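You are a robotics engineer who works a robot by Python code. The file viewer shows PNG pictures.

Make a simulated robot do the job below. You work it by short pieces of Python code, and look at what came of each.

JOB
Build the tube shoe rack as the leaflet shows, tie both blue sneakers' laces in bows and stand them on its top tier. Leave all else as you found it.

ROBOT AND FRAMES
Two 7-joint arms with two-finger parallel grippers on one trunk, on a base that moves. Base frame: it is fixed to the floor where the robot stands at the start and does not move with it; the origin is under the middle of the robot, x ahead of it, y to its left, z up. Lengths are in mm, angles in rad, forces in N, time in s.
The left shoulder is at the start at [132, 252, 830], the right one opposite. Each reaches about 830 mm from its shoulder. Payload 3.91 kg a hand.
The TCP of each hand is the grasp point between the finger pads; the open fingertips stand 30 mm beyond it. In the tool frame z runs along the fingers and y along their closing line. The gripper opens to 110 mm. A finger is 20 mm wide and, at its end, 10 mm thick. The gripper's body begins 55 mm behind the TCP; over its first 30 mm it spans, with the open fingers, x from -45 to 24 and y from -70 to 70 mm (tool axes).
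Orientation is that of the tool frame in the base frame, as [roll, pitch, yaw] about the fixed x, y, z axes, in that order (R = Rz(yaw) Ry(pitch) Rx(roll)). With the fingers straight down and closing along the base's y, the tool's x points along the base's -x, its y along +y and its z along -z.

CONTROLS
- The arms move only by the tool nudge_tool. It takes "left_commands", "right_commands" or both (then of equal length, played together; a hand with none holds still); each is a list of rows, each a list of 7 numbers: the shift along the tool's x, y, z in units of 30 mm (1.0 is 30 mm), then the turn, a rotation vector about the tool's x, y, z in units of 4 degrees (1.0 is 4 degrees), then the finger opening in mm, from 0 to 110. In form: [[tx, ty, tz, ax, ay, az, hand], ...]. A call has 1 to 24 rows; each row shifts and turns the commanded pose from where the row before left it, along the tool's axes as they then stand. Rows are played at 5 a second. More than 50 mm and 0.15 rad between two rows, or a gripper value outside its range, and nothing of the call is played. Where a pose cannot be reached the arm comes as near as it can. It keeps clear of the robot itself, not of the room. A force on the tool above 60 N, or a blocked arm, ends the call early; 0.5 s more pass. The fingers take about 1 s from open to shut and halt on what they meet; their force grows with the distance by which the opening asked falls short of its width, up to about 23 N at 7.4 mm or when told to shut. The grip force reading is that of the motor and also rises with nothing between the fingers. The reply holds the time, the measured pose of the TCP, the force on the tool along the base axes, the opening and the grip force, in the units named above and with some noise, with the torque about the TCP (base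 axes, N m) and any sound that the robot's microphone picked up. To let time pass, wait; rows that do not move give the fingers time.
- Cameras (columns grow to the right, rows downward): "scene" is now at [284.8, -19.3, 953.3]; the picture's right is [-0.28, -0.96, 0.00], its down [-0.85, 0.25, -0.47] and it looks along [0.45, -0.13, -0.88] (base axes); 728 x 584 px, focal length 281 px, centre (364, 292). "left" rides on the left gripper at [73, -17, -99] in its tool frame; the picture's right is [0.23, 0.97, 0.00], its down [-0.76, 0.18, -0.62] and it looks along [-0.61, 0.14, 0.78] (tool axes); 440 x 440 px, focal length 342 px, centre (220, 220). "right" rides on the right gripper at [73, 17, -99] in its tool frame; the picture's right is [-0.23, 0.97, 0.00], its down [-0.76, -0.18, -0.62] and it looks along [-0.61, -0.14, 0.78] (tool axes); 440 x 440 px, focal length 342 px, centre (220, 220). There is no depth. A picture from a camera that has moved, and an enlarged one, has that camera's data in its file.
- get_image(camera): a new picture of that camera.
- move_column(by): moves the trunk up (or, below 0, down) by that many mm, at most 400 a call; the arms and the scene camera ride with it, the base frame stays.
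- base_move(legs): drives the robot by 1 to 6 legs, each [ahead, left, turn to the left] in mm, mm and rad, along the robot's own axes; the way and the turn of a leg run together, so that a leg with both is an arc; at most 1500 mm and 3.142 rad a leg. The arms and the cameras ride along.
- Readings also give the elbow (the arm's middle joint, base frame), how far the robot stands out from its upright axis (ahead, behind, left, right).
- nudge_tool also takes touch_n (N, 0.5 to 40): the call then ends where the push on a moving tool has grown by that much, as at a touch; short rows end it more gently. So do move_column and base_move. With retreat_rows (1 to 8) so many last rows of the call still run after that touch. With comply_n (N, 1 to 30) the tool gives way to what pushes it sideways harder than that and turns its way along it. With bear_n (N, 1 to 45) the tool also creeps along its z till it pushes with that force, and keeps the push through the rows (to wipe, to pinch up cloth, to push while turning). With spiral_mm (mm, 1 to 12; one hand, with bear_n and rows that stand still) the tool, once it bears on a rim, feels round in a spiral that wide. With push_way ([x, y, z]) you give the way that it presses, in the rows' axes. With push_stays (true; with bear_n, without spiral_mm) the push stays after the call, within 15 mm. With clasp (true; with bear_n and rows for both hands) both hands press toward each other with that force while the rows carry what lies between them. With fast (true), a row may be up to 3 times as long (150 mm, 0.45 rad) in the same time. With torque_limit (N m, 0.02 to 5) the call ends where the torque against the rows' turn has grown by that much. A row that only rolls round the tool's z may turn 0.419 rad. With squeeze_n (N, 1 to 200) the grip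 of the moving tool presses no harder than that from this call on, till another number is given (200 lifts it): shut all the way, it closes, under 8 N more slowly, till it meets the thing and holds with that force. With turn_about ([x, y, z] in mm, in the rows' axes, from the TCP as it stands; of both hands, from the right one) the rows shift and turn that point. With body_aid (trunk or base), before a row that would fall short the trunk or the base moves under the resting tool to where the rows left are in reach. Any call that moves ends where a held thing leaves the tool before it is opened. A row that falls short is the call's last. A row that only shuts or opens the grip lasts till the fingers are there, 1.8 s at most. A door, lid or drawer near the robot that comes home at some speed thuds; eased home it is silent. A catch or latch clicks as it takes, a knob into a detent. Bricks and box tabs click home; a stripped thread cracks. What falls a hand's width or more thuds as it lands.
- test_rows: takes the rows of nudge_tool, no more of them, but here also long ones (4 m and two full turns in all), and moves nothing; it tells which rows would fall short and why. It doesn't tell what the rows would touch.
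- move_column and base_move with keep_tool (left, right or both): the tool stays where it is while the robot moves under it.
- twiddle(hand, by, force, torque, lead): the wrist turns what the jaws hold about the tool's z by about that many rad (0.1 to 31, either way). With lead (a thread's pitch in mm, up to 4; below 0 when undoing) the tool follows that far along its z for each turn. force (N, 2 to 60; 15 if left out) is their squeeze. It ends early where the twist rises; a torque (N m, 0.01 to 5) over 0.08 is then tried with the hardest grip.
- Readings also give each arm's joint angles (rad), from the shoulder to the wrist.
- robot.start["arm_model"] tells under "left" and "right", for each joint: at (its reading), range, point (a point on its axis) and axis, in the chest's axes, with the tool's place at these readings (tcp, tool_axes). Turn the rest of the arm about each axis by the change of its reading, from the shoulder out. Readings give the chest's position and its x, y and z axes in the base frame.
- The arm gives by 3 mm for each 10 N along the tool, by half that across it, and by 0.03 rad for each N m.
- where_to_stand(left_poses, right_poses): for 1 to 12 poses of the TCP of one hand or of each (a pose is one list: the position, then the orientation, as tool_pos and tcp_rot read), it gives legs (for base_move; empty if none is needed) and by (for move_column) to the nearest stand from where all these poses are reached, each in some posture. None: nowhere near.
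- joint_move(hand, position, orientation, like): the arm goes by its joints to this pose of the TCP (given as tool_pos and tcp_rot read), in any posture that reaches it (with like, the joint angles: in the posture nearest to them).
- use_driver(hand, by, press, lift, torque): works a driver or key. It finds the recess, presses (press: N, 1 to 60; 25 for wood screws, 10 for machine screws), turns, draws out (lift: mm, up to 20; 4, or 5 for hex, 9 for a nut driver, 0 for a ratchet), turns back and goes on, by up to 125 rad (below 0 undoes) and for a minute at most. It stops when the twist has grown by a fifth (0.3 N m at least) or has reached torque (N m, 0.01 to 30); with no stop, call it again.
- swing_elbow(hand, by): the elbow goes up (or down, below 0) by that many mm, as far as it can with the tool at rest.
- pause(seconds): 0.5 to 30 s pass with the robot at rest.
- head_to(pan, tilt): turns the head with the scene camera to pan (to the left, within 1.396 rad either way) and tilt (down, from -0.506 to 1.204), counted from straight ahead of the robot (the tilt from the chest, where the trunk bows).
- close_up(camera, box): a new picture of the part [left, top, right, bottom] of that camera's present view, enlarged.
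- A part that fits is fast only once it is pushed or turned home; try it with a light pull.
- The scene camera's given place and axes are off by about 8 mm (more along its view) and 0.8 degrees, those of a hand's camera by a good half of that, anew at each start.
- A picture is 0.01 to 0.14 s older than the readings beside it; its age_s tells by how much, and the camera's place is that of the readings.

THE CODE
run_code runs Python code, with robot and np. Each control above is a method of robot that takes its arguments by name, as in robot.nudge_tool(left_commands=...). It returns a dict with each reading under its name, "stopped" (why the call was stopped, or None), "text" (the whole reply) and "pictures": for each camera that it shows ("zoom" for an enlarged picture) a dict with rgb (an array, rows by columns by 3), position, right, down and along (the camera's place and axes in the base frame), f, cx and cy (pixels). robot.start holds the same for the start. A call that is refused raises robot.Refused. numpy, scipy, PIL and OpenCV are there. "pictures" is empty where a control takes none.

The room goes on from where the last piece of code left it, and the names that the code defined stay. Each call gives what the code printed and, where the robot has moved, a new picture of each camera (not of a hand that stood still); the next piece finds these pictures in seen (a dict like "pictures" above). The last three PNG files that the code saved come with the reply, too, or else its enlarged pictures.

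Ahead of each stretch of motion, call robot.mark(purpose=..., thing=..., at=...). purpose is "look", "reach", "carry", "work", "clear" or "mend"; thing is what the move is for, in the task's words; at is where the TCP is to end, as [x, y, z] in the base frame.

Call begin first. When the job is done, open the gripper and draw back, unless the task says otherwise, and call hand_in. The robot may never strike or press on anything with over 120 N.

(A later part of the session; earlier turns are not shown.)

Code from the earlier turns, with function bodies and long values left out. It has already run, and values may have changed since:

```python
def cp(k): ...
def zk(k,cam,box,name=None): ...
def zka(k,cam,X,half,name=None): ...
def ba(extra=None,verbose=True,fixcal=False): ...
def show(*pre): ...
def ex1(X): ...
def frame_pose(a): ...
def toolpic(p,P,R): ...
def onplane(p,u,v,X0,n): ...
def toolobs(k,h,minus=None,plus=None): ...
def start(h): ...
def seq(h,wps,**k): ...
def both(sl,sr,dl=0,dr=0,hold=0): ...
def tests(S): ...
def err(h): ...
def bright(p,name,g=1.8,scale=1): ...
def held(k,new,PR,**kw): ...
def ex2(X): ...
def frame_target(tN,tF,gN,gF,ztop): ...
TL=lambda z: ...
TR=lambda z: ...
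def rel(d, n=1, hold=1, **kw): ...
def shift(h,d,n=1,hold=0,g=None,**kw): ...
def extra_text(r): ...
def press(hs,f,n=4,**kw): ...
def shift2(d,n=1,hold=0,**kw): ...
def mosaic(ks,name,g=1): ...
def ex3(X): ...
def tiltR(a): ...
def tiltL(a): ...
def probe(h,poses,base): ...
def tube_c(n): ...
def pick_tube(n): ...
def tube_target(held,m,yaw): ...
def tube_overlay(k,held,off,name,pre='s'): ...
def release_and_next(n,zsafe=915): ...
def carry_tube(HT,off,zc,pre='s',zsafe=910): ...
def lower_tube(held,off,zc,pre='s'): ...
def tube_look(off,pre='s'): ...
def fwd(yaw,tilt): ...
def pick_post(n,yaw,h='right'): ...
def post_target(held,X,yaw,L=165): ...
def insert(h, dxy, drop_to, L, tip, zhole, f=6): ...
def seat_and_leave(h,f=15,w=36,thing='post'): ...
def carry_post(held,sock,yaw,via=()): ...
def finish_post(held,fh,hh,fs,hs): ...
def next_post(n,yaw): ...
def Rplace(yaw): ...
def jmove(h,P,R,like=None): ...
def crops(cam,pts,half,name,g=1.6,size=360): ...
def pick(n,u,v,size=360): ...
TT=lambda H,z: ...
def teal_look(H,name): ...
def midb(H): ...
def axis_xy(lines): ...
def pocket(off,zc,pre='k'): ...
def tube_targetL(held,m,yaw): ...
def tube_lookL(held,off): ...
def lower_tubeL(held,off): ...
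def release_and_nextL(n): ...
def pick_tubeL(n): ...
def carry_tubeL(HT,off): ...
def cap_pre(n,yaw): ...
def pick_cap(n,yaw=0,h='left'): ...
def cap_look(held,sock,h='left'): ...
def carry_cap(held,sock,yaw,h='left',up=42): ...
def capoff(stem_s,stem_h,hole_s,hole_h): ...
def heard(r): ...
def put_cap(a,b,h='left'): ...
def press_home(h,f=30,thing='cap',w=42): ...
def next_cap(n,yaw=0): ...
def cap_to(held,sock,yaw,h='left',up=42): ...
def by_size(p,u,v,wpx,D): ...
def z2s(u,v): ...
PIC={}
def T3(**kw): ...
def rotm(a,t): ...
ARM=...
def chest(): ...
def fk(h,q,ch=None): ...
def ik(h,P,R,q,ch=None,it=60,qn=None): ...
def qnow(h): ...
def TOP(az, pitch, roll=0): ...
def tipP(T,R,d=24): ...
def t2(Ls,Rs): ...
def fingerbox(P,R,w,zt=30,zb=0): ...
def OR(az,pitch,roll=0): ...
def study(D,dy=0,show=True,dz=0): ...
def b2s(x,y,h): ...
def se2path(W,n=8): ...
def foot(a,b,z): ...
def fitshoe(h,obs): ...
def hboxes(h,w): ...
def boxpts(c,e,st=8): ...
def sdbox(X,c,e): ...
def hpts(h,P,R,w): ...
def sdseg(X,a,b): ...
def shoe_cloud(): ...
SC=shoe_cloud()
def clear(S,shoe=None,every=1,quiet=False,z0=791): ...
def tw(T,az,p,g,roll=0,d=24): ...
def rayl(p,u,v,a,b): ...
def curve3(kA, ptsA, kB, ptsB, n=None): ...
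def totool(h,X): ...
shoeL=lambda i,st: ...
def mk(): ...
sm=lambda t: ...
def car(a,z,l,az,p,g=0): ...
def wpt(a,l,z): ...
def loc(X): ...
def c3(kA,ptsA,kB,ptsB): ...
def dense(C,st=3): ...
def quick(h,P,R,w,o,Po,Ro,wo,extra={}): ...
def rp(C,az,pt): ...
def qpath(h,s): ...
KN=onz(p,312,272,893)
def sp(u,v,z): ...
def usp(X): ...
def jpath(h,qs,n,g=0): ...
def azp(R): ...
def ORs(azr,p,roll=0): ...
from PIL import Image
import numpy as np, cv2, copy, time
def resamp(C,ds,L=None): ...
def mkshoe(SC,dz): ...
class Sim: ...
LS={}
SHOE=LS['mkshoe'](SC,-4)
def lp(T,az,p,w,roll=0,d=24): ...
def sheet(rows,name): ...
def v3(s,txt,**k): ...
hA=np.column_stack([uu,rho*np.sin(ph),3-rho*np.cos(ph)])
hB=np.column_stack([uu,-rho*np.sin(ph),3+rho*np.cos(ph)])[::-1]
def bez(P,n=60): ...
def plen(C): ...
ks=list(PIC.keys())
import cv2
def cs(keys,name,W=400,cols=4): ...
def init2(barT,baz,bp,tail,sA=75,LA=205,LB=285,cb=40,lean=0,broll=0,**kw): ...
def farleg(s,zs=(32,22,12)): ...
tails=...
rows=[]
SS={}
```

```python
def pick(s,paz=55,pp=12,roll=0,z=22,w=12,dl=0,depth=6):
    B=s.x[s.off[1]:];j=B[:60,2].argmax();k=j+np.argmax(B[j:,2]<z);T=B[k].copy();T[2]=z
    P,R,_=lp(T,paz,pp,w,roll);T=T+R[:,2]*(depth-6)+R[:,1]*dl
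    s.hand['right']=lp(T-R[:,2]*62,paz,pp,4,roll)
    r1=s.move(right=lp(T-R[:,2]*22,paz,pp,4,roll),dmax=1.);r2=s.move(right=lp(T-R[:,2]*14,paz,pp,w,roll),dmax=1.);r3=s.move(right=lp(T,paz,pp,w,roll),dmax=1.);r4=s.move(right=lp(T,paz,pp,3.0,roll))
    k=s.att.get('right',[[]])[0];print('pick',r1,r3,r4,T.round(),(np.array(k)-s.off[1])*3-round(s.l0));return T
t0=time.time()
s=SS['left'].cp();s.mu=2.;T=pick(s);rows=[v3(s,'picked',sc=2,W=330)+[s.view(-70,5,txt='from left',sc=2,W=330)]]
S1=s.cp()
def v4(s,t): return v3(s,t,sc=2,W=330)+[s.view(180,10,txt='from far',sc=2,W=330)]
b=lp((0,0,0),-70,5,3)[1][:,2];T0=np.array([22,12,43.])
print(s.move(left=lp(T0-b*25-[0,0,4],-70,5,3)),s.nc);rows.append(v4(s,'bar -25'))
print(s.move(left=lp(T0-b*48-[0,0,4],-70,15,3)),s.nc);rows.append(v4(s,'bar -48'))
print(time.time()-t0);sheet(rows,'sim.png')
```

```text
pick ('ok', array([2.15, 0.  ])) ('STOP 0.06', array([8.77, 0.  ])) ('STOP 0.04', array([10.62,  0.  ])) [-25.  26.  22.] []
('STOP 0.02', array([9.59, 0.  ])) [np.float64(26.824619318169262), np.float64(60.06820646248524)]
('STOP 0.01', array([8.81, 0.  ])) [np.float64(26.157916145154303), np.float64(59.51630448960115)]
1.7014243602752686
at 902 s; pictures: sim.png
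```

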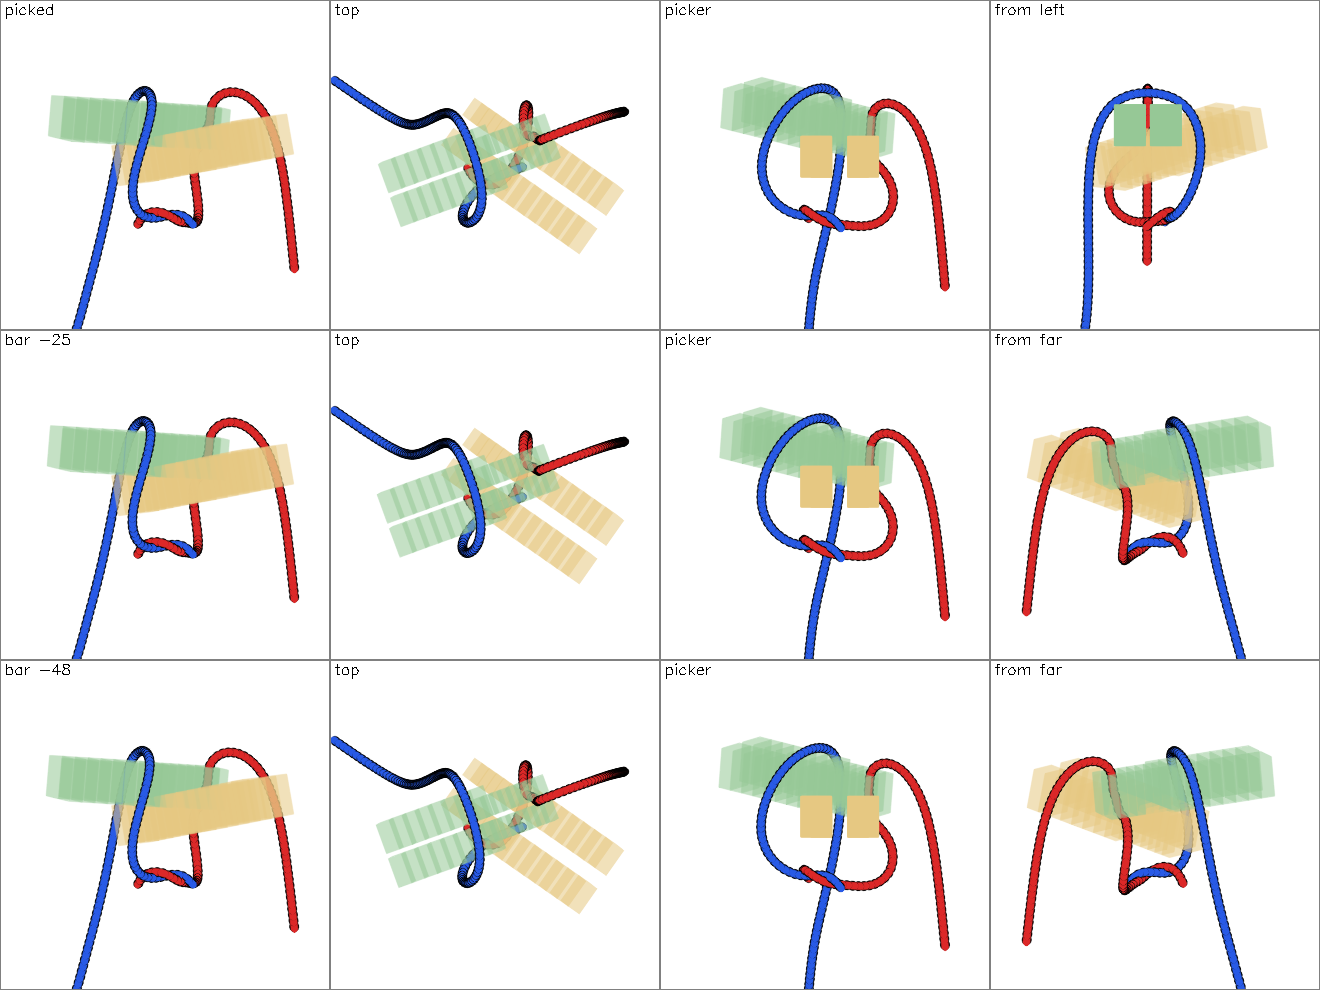

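```python
def W(pl):  # local pose -> FR
    P,R,w=pl;M=np.column_stack([sp(1,0,0)-KN,sp(0,1,0)-KN,[0,0,1]]);return (KN+M@P,M@R,w)
def barpose(C,baz,bp,cb,roll=0):
    R=lp((0,0,0),baz,bp,3,roll)[1];return np.array(C,float)+R[:,2]*(cb-6)
res=[]
for baz in(-60,-70,-80):
  for bp in(-10,-5,0):
    for cb in(28,36):
      C=np.array([-8,0,43.]);Tb=barpose(C,baz,bp,cb);Lb=W(lp(Tb,baz,bp,3));R=lp(Tb,baz,bp,3)[1];far=R[:,1]*np.sign(R[1,1])
      Tp=C+far*27-R[:,2]*5;Tp[2]=17
      for paz in(45,55,62):
        for pp in(4,8,12):
          for pr in(0,10,20):
            q=quick('right',*W(lp(Tp,paz,pp,10,pr)),'left',*Lb);res.append((min(q['ofing'],q['obody']-2,q['shoe']-2),baz,bp,cb,paz,pp,pr,q))
res.sort(key=lambda r:-r[0])
for r in res[:25]: print(r)
print(ARM['left']['rng'],ARM['right']['rng'])
```

```text
(2.6, -80, -10, 28, 62, 8, 0, {'ofing': 2.6, 'obody': 33.6, 'shoe': 7.7})
(2.6, -80, -10, 36, 62, 8, 0, {'ofing': 2.6, 'obody': 25.6, 'shoe': 7.7})
(2.0, -80, -10, 28, 55, 8, 0, {'ofing': 2.0, 'obody': 32.8, 'shoe': 5.6})
(1.9, -80, -10, 36, 55, 8, 0, {'ofing': 1.9, 'obody': 24.8, 'shoe': 5.6})
(1.5, -70, -10, 28, 62, 8, 0, {'ofing': 1.5, 'obody': 32.5, 'shoe': 6.6})
(1.4, -70, -10, 36, 62, 8, 0, {'ofing': 1.4, 'obody': 24.6, 'shoe': 6.6})
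(1.3, -80, -10, 28, 62, 4, 10, {'ofing': 1.3, 'obody': 32.4, 'shoe': 11.3})
(1.3, -80, -10, 36, 62, 4, 10, {'ofing': 1.3, 'obody': 24.5, 'shoe': 11.3})
(1.3, -80, -5, 28, 62, 8, 0, {'ofing': 1.3, 'obody': 35.7, 'shoe': 7.6})
(1.2000000000000002, -80, -10, 28, 62, 4, 0, {'ofing': 3.2, 'obody': 33.3, 'shoe': 3.2})
(1.2000000000000002, -80, -10, 36, 62, 4, 0, {'ofing': 3.2, 'obody': 25.4, 'shoe': 3.2})
(1.2000000000000002, -80, -5, 28, 62, 4, 0, {'ofing': 4.4, 'obody': 35.8, 'shoe': 3.2})
(1.2000000000000002, -80, -5, 36, 62, 4, 0, {'ofing': 4.4, 'obody': 27.8, 'shoe': 3.2})
(1.2000000000000002, -80, 0, 28, 62, 4, 0, {'ofing': 2.5, 'obody': 37.5, 'shoe': 3.2})
(1.2000000000000002, -80, 0, 36, 62, 4, 0, {'ofing': 2.1, 'obody': 29.6, 'shoe': 3.2})
(1.2, -70, -5, 28, 62, 8, 0, {'ofing': 1.2, 'obody': 34.8, 'shoe': 6.6})
(1.2, -80, -5, 28, 55, 8, 0, {'ofing': 1.2, 'obody': 35.1, 'shoe': 5.6})
(1.2, -80, -5, 28, 62, 4, 10, {'ofing': 1.2, 'obody': 35.3, 'shoe': 11.2})
(1.2, -80, -5, 36, 55, 8, 0, {'ofing': 1.2, 'obody': 27.1, 'shoe': 5.6})
(1.2, -80, -5, 36, 62, 4, 10, {'ofing': 1.2, 'obody': 27.4, 'shoe': 11.2})
(1.2, -80, -5, 36, 62, 8, 0, {'ofing': 1.2, 'obody': 27.7, 'shoe': 7.6})
(1.0, -80, -10, 28, 55, 4, 10, {'ofing': 1.0, 'obody': 31.4, 'shoe': 3.8})
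(1.0, -80, -10, 36, 55, 4, 10, {'ofing': 1.0, 'obody': 23.5, 'shoe': 3.8})
(1.0, -80, -5, 28, 55, 4, 10, {'ofing': 1.0, 'obody': 34.3, 'shoe': 3.7})
(1.0, -80, -5, 36, 55, 4, 10, {'ofing': 1.0, 'obody': 26.5, 'shoe': 3.7})
[[-1.15  2.97]
 [-0.4   2.57]
 [-2.57  2.57]
 [ 0.03  2.51]
 [-2.86  2.86]
 [-2.01  2.01]
 [-3.    3.  ]] [[-1.15  2.97]
 [-0.4   2.57]
 [-2.57  2.57]
 [ 0.03  2.51]
 [-2.86  2.86]
 [-2.01  2.01]
 [-3.    3.  ]]
at 902 s; pictures: none, as the robot has not moved
```

```python
baz,bp,cb=-76,-5,30
C=np.array([-8,0,47.]);Tb=barpose(C,baz,bp,cb)
s=init2(Tb,baz,bp,tails['farleft'],cb=cb,mu=2.,sA=76);s.relax(100);print(farleg(s,(28,18)));S0=s.cp()
T=pick(s,58,7,0,z=18,w=11);S1=s.cp();rows=[v4(s,'picked')]
b=lp((0,0,0),baz,bp,3)[1][:,2]
print(s.move(left=lp(Tb-b*20-[0,0,2],baz,bp,3)),s.nc);rows.append(v4(s,'bar -20'))
print(s.move(left=lp(Tb-b*40-[0,0,2],baz,10,3)),s.nc);rows.append(v4(s,'bar -40'))
sheet(rows,'sim.png')
```

```text
[(130, [-18.0, 28.0, 26.0]), (139, [-20.0, 30.0, 17.0])]
pick ('ok', array([0.04, 0.  ])) ('ok', array([0., 0.])) ('ok', array([0.  , 0.01])) [-20.  30.  18.] [-212 -209 -206 -203 -200 -197 -194 -191 -188 -185  130  133  136  139  142  145  148]
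('STOP 0.68', array([6.45, 0.02])) [np.float64(0.4689587271256207), np.float64(2.90883470971428)]
('STOP 0.02', array([6.92, 0.  ])) [np.float64(0.5212161252869166), np.float64(3.1068982203732394)]
at 902 s; pictures: sim.png
```

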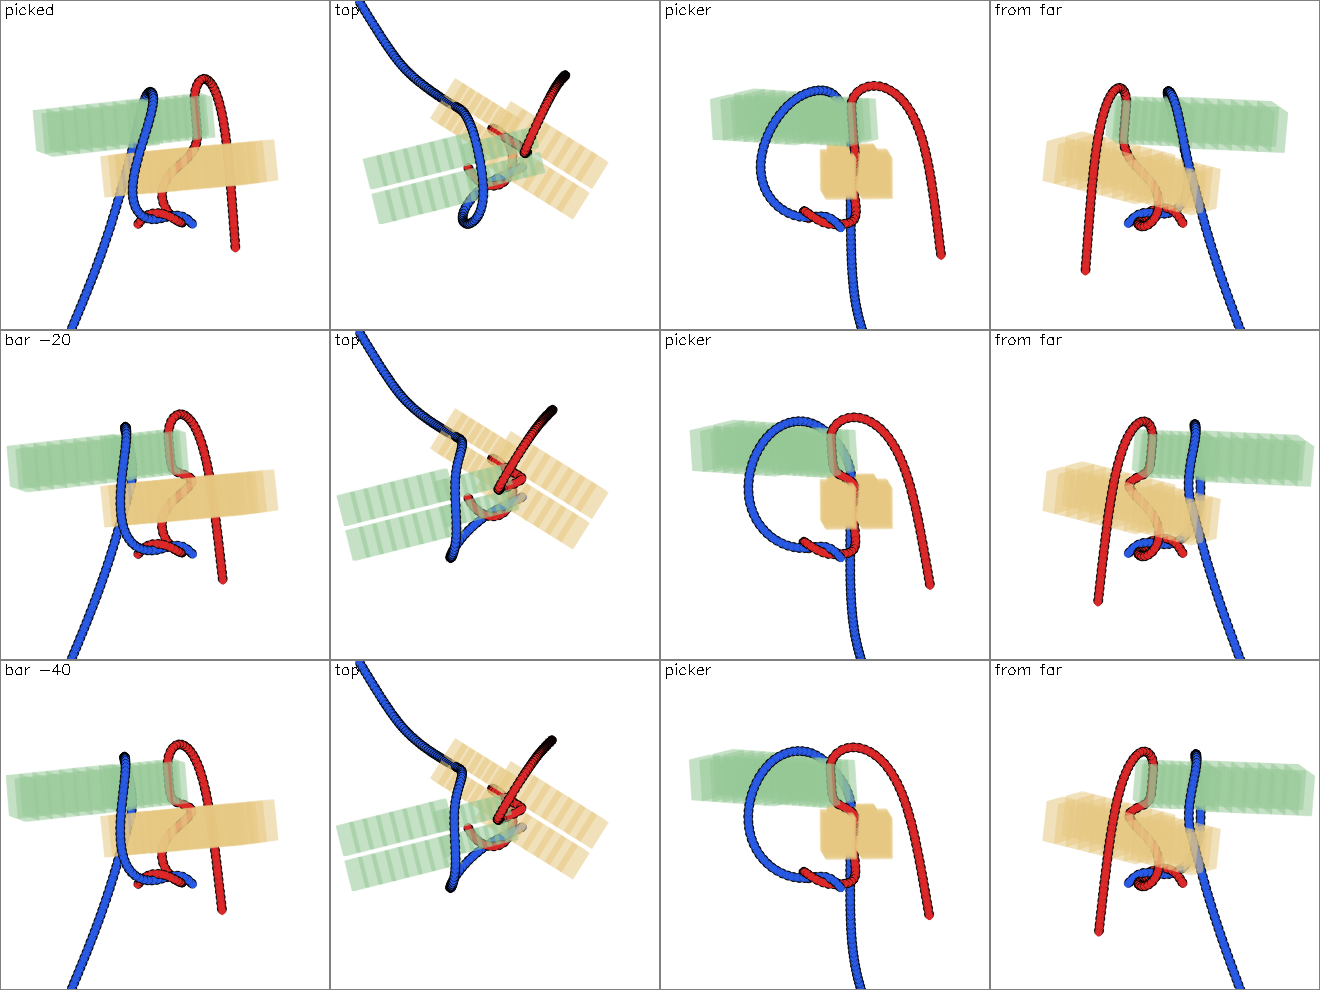

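```python
from scipy.optimize import minimize
SCl=np.column_stack([-SC[:,1],SC[:,0],SC[:,2]-4])
SCt=SCl[SCl[:,2]>-75]
def lq(pl,bl):
    Bp=hboxes('right',pl[2]);Bb=hboxes('left',bl[2]);Xb=hpts('left',*bl)
    Xf=np.vstack([v for k,v in Xb.items() if k[:3] in('tip','fin')]);Xo=np.vstack([v for k,v in Xb.items() if k[:3] not in('tip','fin')])
    f=lambda X,B,p:min(sdbox((X-p[0])@p[1],c,e).min() for c,e in B.values())
    return f(Xf,Bp,pl),f(Xo,Bp,pl),f(SCt,Bp,pl),f(SCt,Bb,bl)
def geo(x):
    cu,cv,h,baz,bp,br,cb,paz,pp,pr,pz=x
    C=np.array([cu,cv,h]);Tb=barpose(C,baz,bp,cb,br);bl=lp(Tb,baz,bp,3,br);R=bl[1];far=np.cross([0,0,1],R[:,2]);far/=np.linalg.norm(far)
    Tp=C+far*28-R[:,2]*4;Tp[2]=pz;pl=lp(Tp,paz,pp,10,pr);l=-np.cross([0,0,1],pl[1][:,2]);l/=np.linalg.norm(l)
    oA=(Tb+10*R[:,0]-Tp)@l;oB=(C-far*20-Tp)@l;oK=(np.array([0,0,0])-Tp)@l
    Lk=(np.array([[-12,0,8],[0,0,8],[12,0,8.]])-pl[0])@pl[1];ck=min(sdbox(Lk,c,e).min() for c,e in hboxes('right',10).values())
    st=np.linalg.norm(C-far*18-[0,0,12]-np.array([-11,-4,4]))+24+36+(h+12-pz)
    return lq(pl,bl),oA,oB,oK,ck,st,np.linalg.norm(Tb+10*R[:,0]-[12,3,3])
def cost(x):
    (f,o,sh,sb),oA,oB,oK,ck,st,la=geo(x);p=lambda a,b:max(0,b-a)**2
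    return st+2*p(f,6)+p(o,8)+p(sh,6)+p(sb,8)+p(oA,18)+p(-oB,16)+p(ck,0)+p(-la,-48)+.02*(x[5]**2+x[9]**2)+p(x[4],-6)+.1*x[6]
for x0 in([-8,0,47,-60,-3,0,38,52,7,0,18],[-12,8,47,-70,0,0,45,42,10,5,18]):
    r=minimize(cost,x0,method='Powell',options=dict(maxfev=1800,xtol=.2,ftol=1e-3));print(r.x.round(1),round(r.fun,1),np.round(geo(r.x)[0],1),np.round(geo(r.x)[1:],1))
```

```text
[ -6.7   2.5  46.4 -63.7  -2.7  -7.2  36.8  53.9   7.7   0.9  16.6] 141.0 [ 5.7 17.6  5.7  7.9] [ 17.7 -18.7  -7.5   2.  135.9  38.3]
[  1.4   4.4  44.8 -84.9  -3.6  -6.6  47.7  44.2   7.5   1.4  15.4] 141.3 [ 5.6 16.   5.5  7.7] [ 17.5 -27.1 -18.6   1.2 134.7  46.9]
at 902 s; pictures: none, as the robot has not moved
```

```python
baz,bp,cb,br=-66,-3,39,-6
C=np.array([-6,2,46.5]);Tb=barpose(C,baz,bp,cb,br)
s=init2(Tb,baz,bp,tails['farleft'],cb=cb,mu=2.,sA=77,broll=br);s.relax(100);print(Tb,farleg(s,(28,17)));S0=s.cp()
paz,pp=52,7.5
Tp=pick(s,paz,pp,0,z=17,w=11,depth=5);S1=s.cp();rows=[v4(s,'picked')]
b=lp((0,0,0),baz,bp,3)[1][:,2]
print(s.move(left=lp(Tb-b*25-[0,0,1],baz,bp,3,br)),s.nc);rows.append(v4(s,'bar -25'))
print(s.move(left=lp(Tb-b*48-[0,0,2],baz,10,3,br)),s.nc);rows.append(v4(s,'bar -48'))
sheet(rows,'sim.png')
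```

```text
[24.11 15.4  48.23] [(133, [-22.0, 30.0, 27.0]), (145, [-25.0, 33.0, 15.0])]
pick ('ok', array([0., 0.])) ('ok', array([0.16, 0.  ])) ('ok', array([0.1 , 0.01])) [-24.  32.  17.] [133 136 139 142 145 148 151]
('ok', array([0.43, 0.72])) [np.float64(0.5659205533184047), np.float64(0.823996604708603)]
('STOP 0.83', array([6.12, 2.77])) [np.float64(2.764226665729495), np.float64(5.03749523355535)]
at 902 s; pictures: sim.png
```

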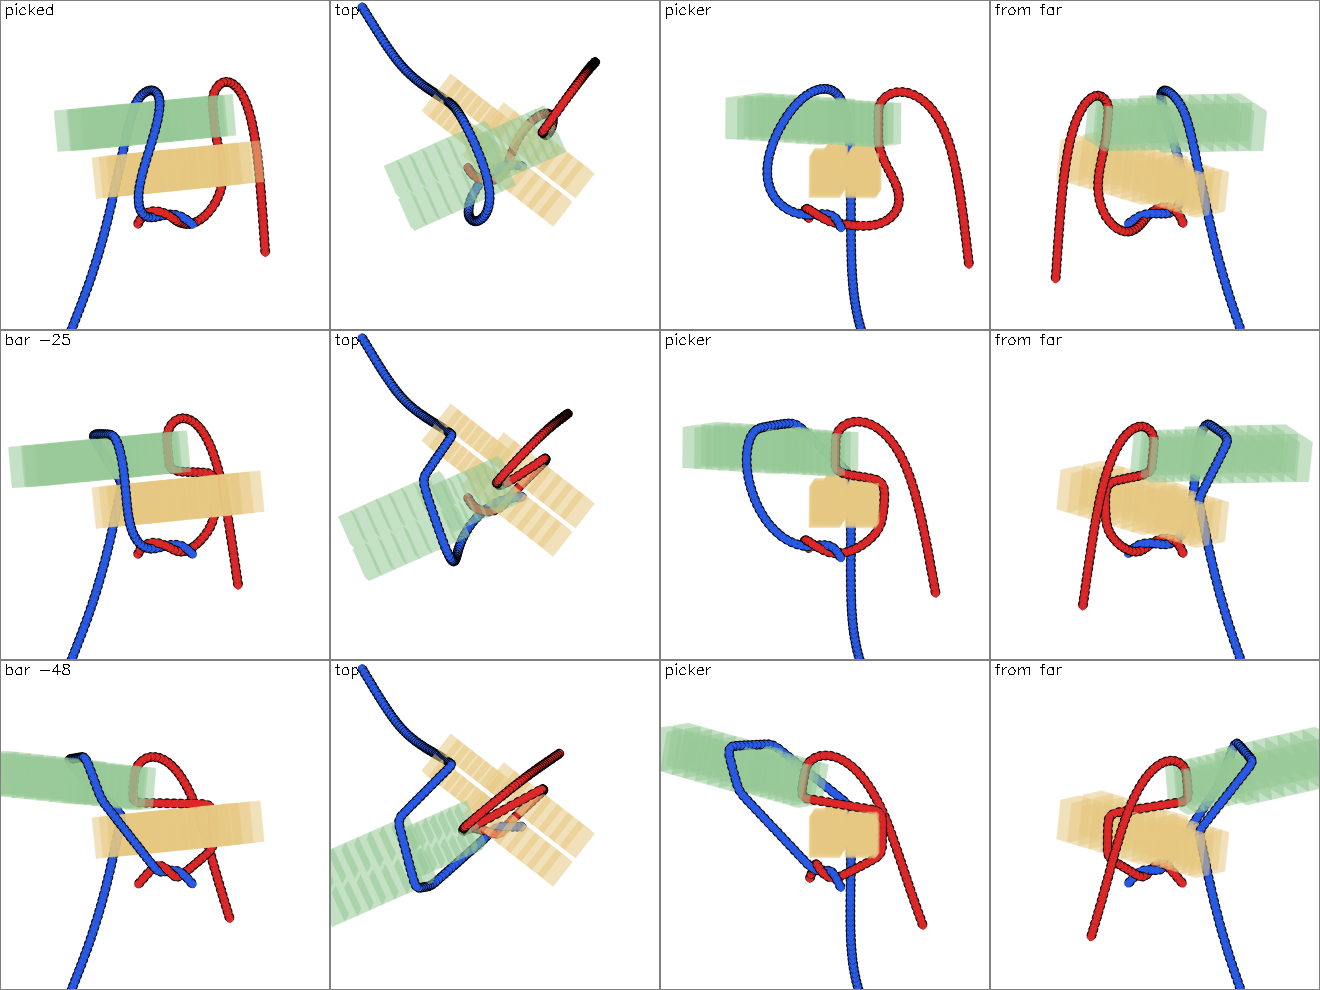

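```python
baz,bp,cb,br=-66,0,38,-4
C=np.array([-6,2,53.]);Tb=barpose(C,baz,bp,cb,br)
s=init2(Tb,baz,bp,tails['farleft'],cb=cb,mu=2.,sA=77,broll=br);s.relax(100);print(Tb,farleg(s,(28,17)));S0=s.cp()
paz,pp=52,8
Tp=pick(s,paz,pp,0,z=18,w=11,depth=5);S1=s.cp();rows=[v4(s,'picked')]
b=lp((0,0,0),baz,bp,3)[1][:,2];p=lp((0,0,0),paz,pp,3)[1][:,2]
def bl(C,az,pt,cb_=cb,r=0): return lp(barpose(C,az,pt,cb_,r),az,pt,3,r)
def mv(s,t,**k):
    r=s.move(**k);print(t,r,np.round(s.nc,2),np.round(lq(s.hand['right'],s.hand['left']),1));return r
mv(s,'lower',left=bl(C-[0,0,8],baz,bp),right=lp(Tp-p*15,paz,pp,3));rows.append(v4(s,'lower'))
mv(s,'out',right=lp(Tp-p*45-[0,0,4],paz,pp,3));rows.append(v4(s,'out'))
S2=s.cp()
mv(s,'out2',right=lp([22,-14,12],paz,pp+8,3),left=bl(C+[-8,4,-14],baz,10));rows.append(v4(s,'out2'))
sheet(rows,'sim.png')
```

```text
[23.23 15.02 53.  ] [(145, [-23.0, 31.0, 26.0]), (157, [-25.0, 32.0, 15.0])]
pick ('ok', array([0.01, 0.  ])) ('ok', array([0.34, 0.  ])) ('ok', array([0.21, 0.  ])) [-24.  31.  18.] [145 148 151 154 157 160 163]
lower ('ok', array([0.09, 0.03])) [2.81 3.07] [-1.5 24.1  8.4 11.4]
out ('STOP 0.64', array([0.41, 6.12])) [3.33 0.15] [ 0.8 40.1 11.7 11.4]
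out2 ('STOP 0.02', array([0.  , 6.51])) [3.71 0.17] [ 0.8 40.6 12.  11.8]
at 902 s; pictures: sim.png
```

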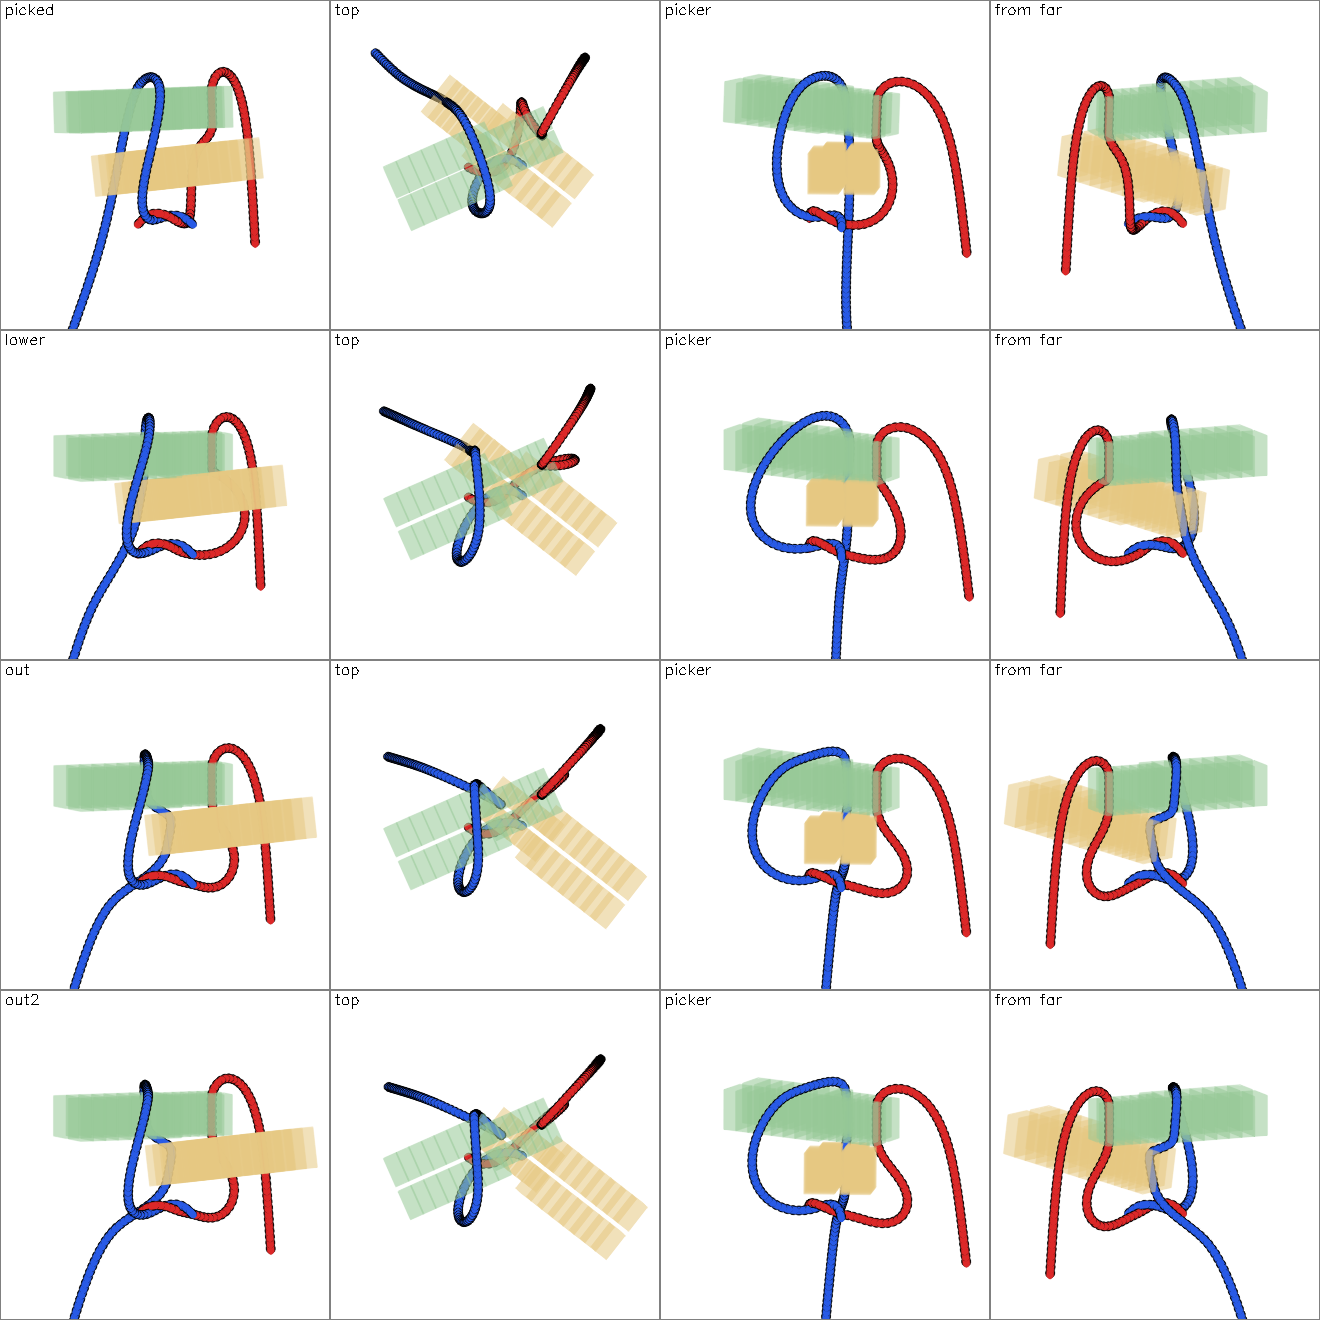

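```python
def trial(S,steps,name='sim.png',show=None,lim=4.):
    s=S.cp();rows=[]
    for i,(L,R) in enumerate(steps):
        k={}
        if L is not None: k['left']=lp(L[0],L[1],L[2],3,L[3])
        if R is not None: k['right']=lp(R[0],R[1],R[2],3,R[3])
        r=mv(s,str(i),lim=lim,**k)
        if show is None or i in show or r[0]!='ok': rows.append(v4(s,str(i)))
        if r[0]!='ok': break
    if name: sheet(rows,name)
    return s
print(Tb,Tp,b,p)
s=trial(S1,[((Tb-b*10-[0,0,5],baz,0,0),(Tp-p*6-[0,0,2],paz,8,20)),
 ((Tb-b*30-[0,0,7],baz,10,0),(Tp-p*8-[0,0,2],paz,8,30)),
 ((Tb-b*42-[0,0,8],baz,45,0),(Tp-p*14-[0,0,2],paz,8,30)),
 ((Tb-b*38+[0,0,2],baz,65,0),(Tp-p*30-[0,0,2],paz,10,20)),
])
```

```text
[23.23 15.02 53.  ] [-24.09  31.42  18.14] [ 0.91  0.41 -0.  ] [-0.78  0.61 -0.14]
0 ('ok', array([0.04, 0.02])) [0.01 0.05] [ 0.6 26.9  2.2 21.3]
1 ('ok', array([3.02, 1.24])) [0.58 7.61] [-2.2 49.   4.2 37.6]
2 ('STOP 0.05', array([4.16, 1.17])) [0.96 6.94] [-2.3 50.1  4.5 37.3]
at 902 s; pictures: sim.png
```

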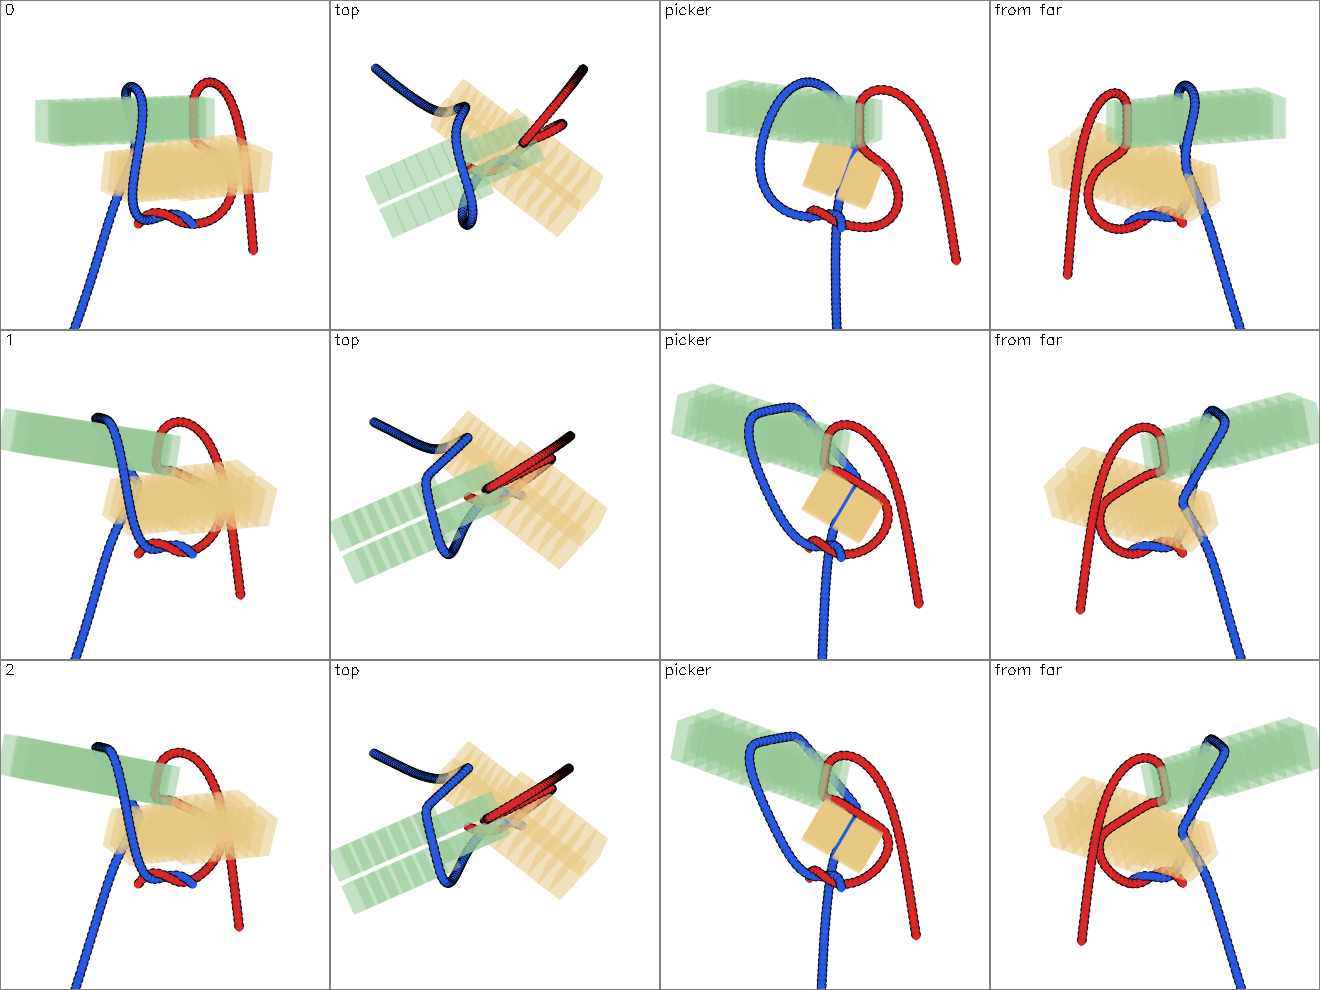

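```python
rows=[];SS={}
for nm,(C,baz,bp,cb,lean) in {'a':([4,2,54],-58,0,13,0),'b':([10,4,52],-58,0,16,-20),'c':([0,6,52],-62,0,20,-15)}.items():
    C=np.array(C,float);Tb=barpose(C,baz,bp,cb)
    s=init2(Tb,baz,bp,tails['left'],cb=cb,mu=2.,sA=80,lean=lean);s.relax(100);print(nm,Tb,farleg(s,(28,18)));SS[nm]=(s,Tb,baz,bp)
    rows.append([s.view(0,5,txt=nm,sc=2,W=330),s.view(0,89,sc=2,W=330),s.view(48,8,sc=2,W=330,txt='picker 48'),s.view(90,0,sc=2,W=330)])
sheet(rows,'sim.png')
```

```text
a [ 9.94  5.71 54.  ] [(148, [-18.0, 23.0, 26.0]), (157, [-20.0, 23.0, 17.0])]
b [18.48  9.3  52.  ] [(148, [-12.0, 26.0, 27.0]), (160, [-16.0, 26.0, 16.0])]
c [12.36 12.57 52.  ] [(142, [-17.0, 30.0, 27.0]), (154, [-21.0, 30.0, 15.0])]
at 902 s; pictures: sim.png
```

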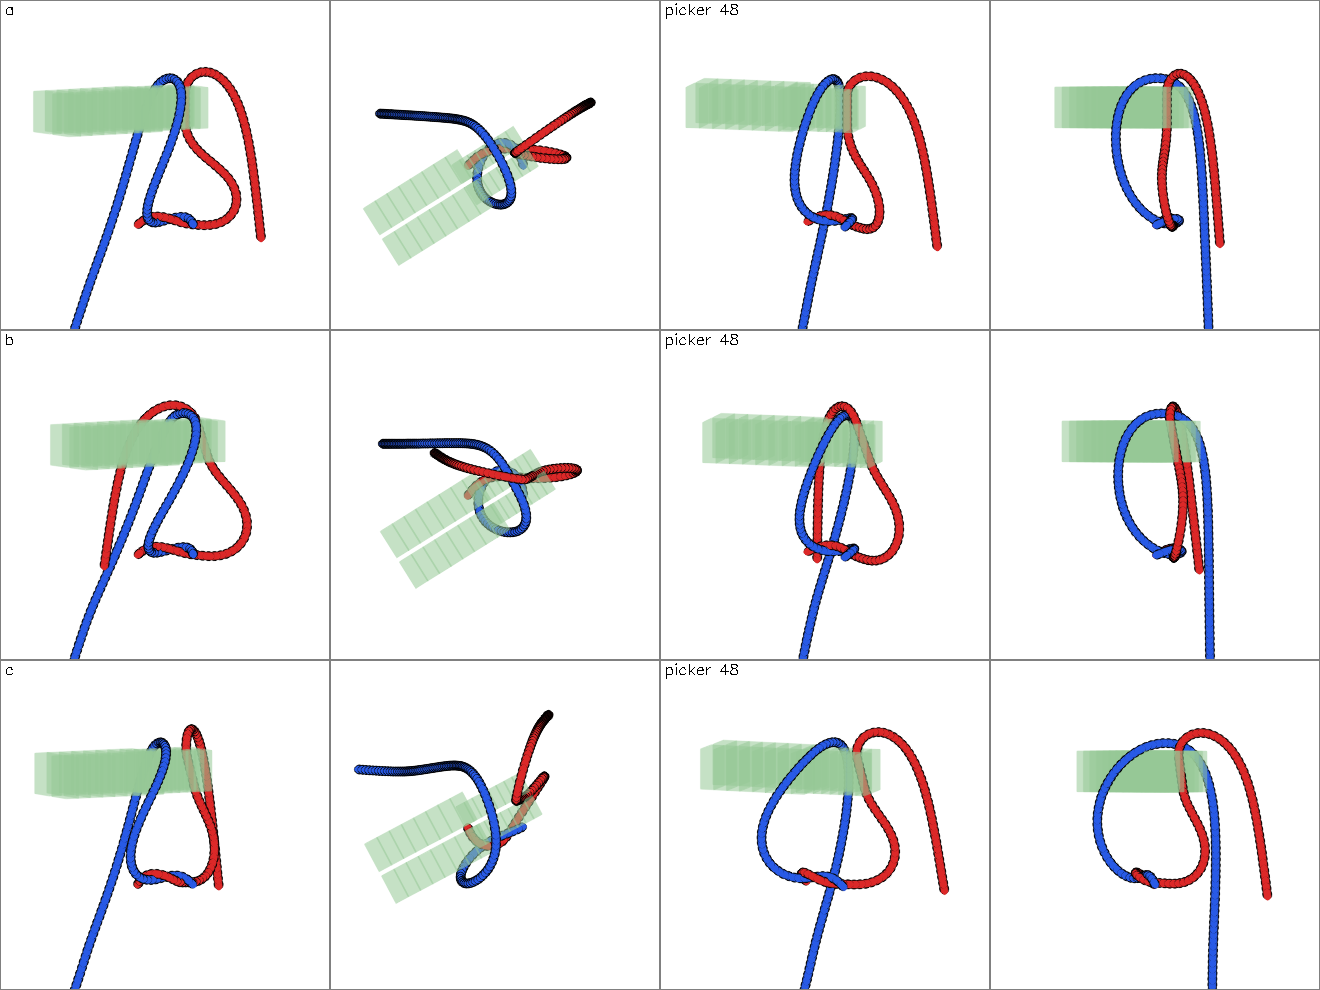

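```python
C=np.array([0,4,49.]);baz,bp,cb=-58,0,15;Tb=barpose(C,baz,bp,cb)
s=init2(Tb,baz,bp,tails['left'],cb=cb,mu=2.,sA=78,lean=0);s.relax(100);print(Tb,farleg(s,(28,18)));S0=s.cp()
paz,pp=48,9
Tp=pick(s,paz,pp,0,z=18,w=10,depth=5);S1=s.cp();print(np.round(lq(s.hand['right'],s.hand['left']),1))
sheet([v4(S0,'draped'),v4(S1,'picked')],'a.png')
b=lp((0,0,0),baz,0,3)[1][:,2];p=lp((0,0,0),paz,pp,3)[1][:,2]
s=trial(S1,[((Tb-b*4-[0,0,4],baz,35,0),(Tp-p*6,paz,pp,0)),
 ((Tb-b*8-[0,0,4],baz,70,0),(Tp-p*10,paz,pp,0)),
 ((Tb-b*8+[0,0,10],baz,75,0),(Tp-p*22-[0,0,2],paz,pp,0)),
 ((Tb-b*14+[0,0,10],baz,70,0),(Tp-p*50-[0,0,2],paz,pp,0)),
])
```

```text
[ 7.63  8.77 49.  ] [(139, [-15.0, 29.0, 27.0]), (151, [-18.0, 29.0, 15.0])]
pick ('ok', array([0.13, 0.01])) ('ok', array([0.34, 0.  ])) ('ok', array([0., 0.])) [-17.  28.  18.] [-212 -209 -206 -203 -200 -197 -194 -191 -188 -185 -182  139  142  145  148  151  154  157]
[ 3.7 21.5  5.2 20.6]
0 ('STOP 0.87', array([4.09, 0.  ])) [6.88 5.55] [-1.  28.6  8.6 36.3]
at 902 s; pictures: a.png, sim.png
```

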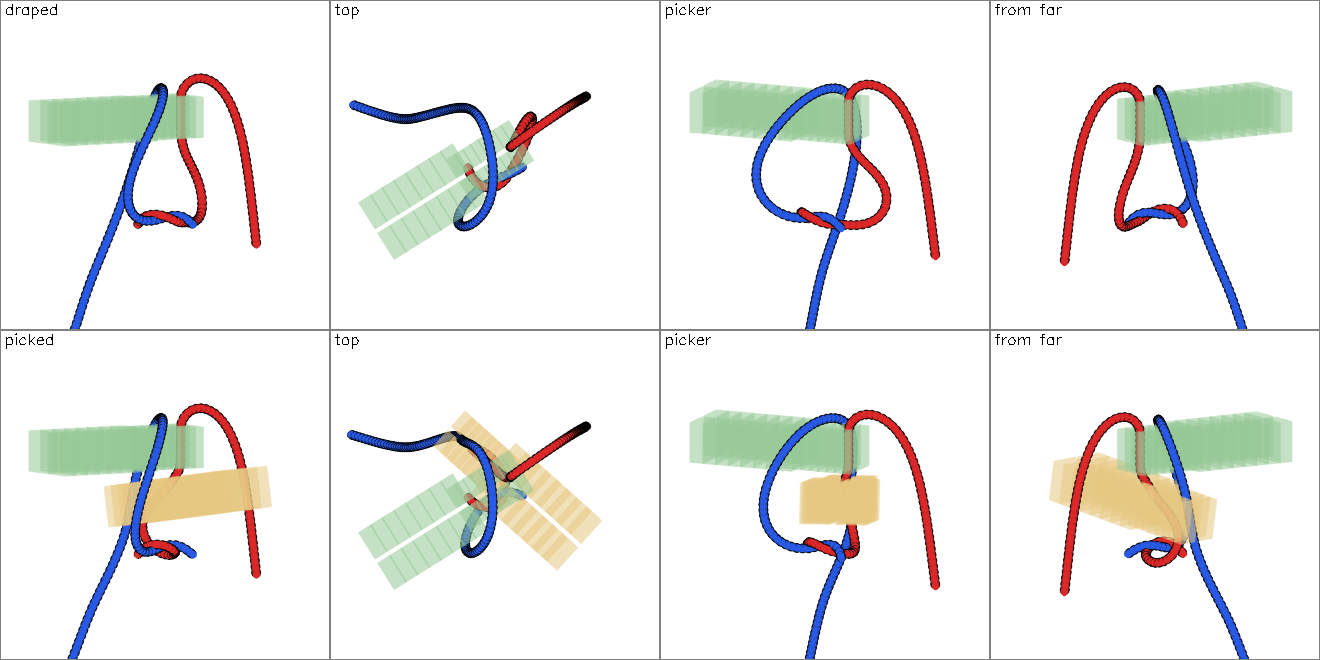

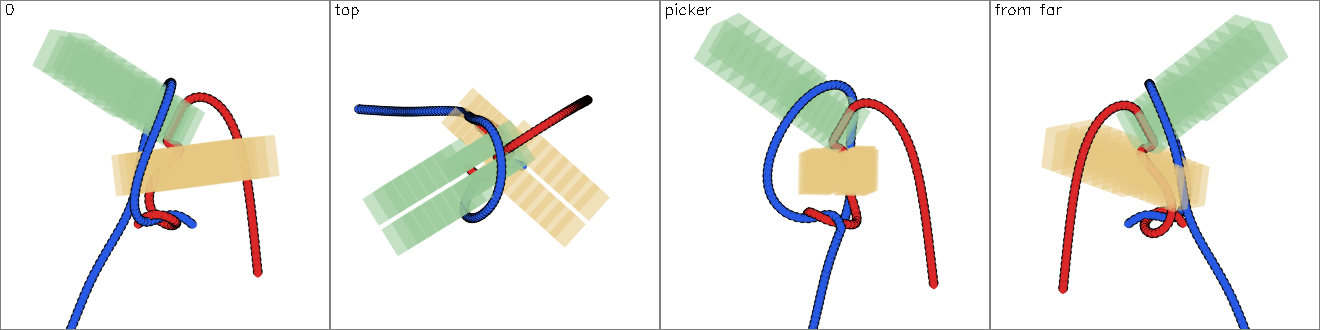

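```python
def pick(s,paz=55,pp=12,roll=0,z=22,w=12,off=14,depth=5):
    def tgt():
        B=s.x[s.off[1]:];j=B[:70,2].argmax();k=j+np.argmax(B[j:,2]<z);T=B[k].copy();T[2]=z;return T
    T=tgt();P,R,_=lp(T,paz,pp,w,roll);p=R[:,2];l=-np.cross([0,0,1],p);l/=np.linalg.norm(l)
    s.hand['right']=lp(T-p*62-l*off,paz,pp,3.2,roll)
    r1=s.move(right=lp(T-p*12-l*off,paz,pp,3.2,roll),dmax=1.);T=tgt();r2=s.move(right=lp(T-p*11,paz,pp,w,roll),dmax=1.);T=tgt()+p*(depth-6);r3=s.move(right=lp(T,paz,pp,w,roll),dmax=1.);r4=s.move(right=lp(T,paz,pp,3.0,roll))
    k=s.att.get('right',[[]])[0];print('pick',r1,r2,r3,r4,T.round(),(np.array(k)-s.off[1])*3-round(s.l0));return T
s=S0.cp();Tp=pick(s,paz,pp,0,z=18,w=10,depth=5,off=16);S1=s.cp();print(np.round(lq(s.hand['right'],s.hand['left']),1))
sheet([v4(S0,'draped'),v4(S1,'picked')],'a.png')
s=trial(S1,[((Tb-b*4+[0,0,0],baz,35,0),(Tp-p*6-[0,0,1],paz,pp,0)),
 ((Tb-b*6-[0,0,2],baz,70,0),(Tp-p*10-[0,0,2],paz,pp,0)),
 ((Tb-b*6+[0,0,12],baz,75,0),(Tp-p*22-[0,0,3],paz,pp,0)),
 ((Tb-b*10+[0,0,12],baz,70,0),(Tp-p*50-[0,0,6],paz,pp,0)),
])
```

```text
pick ('ok', array([0., 0.])) ('ok', array([0.07, 0.  ])) ('ok', array([0.19, 0.  ])) ('ok', array([0.13, 0.  ])) [-17.  29.  18.] [139 142 145 148 151 154 157]
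[ 3.6 22.6  5.  20.6]
0 ('ok', array([0.6 , 0.01])) [0.58 0.16] [ 3.5 34.1  7.8 39.8]
1 ('ok', array([1.3 , 0.01])) [1.06 0.44] [ 5.4 49.4  7.3 40.4]
2 ('ok', array([0.84, 0.58])) [0.29 0.24] [21.  62.7  7.7 55. ]
3 ('STOP 0.85', array([4.09, 2.95])) [3.04 4.3 ] [24.  69.7 11.4 54.5]
at 902 s; pictures: a.png, sim.png
```

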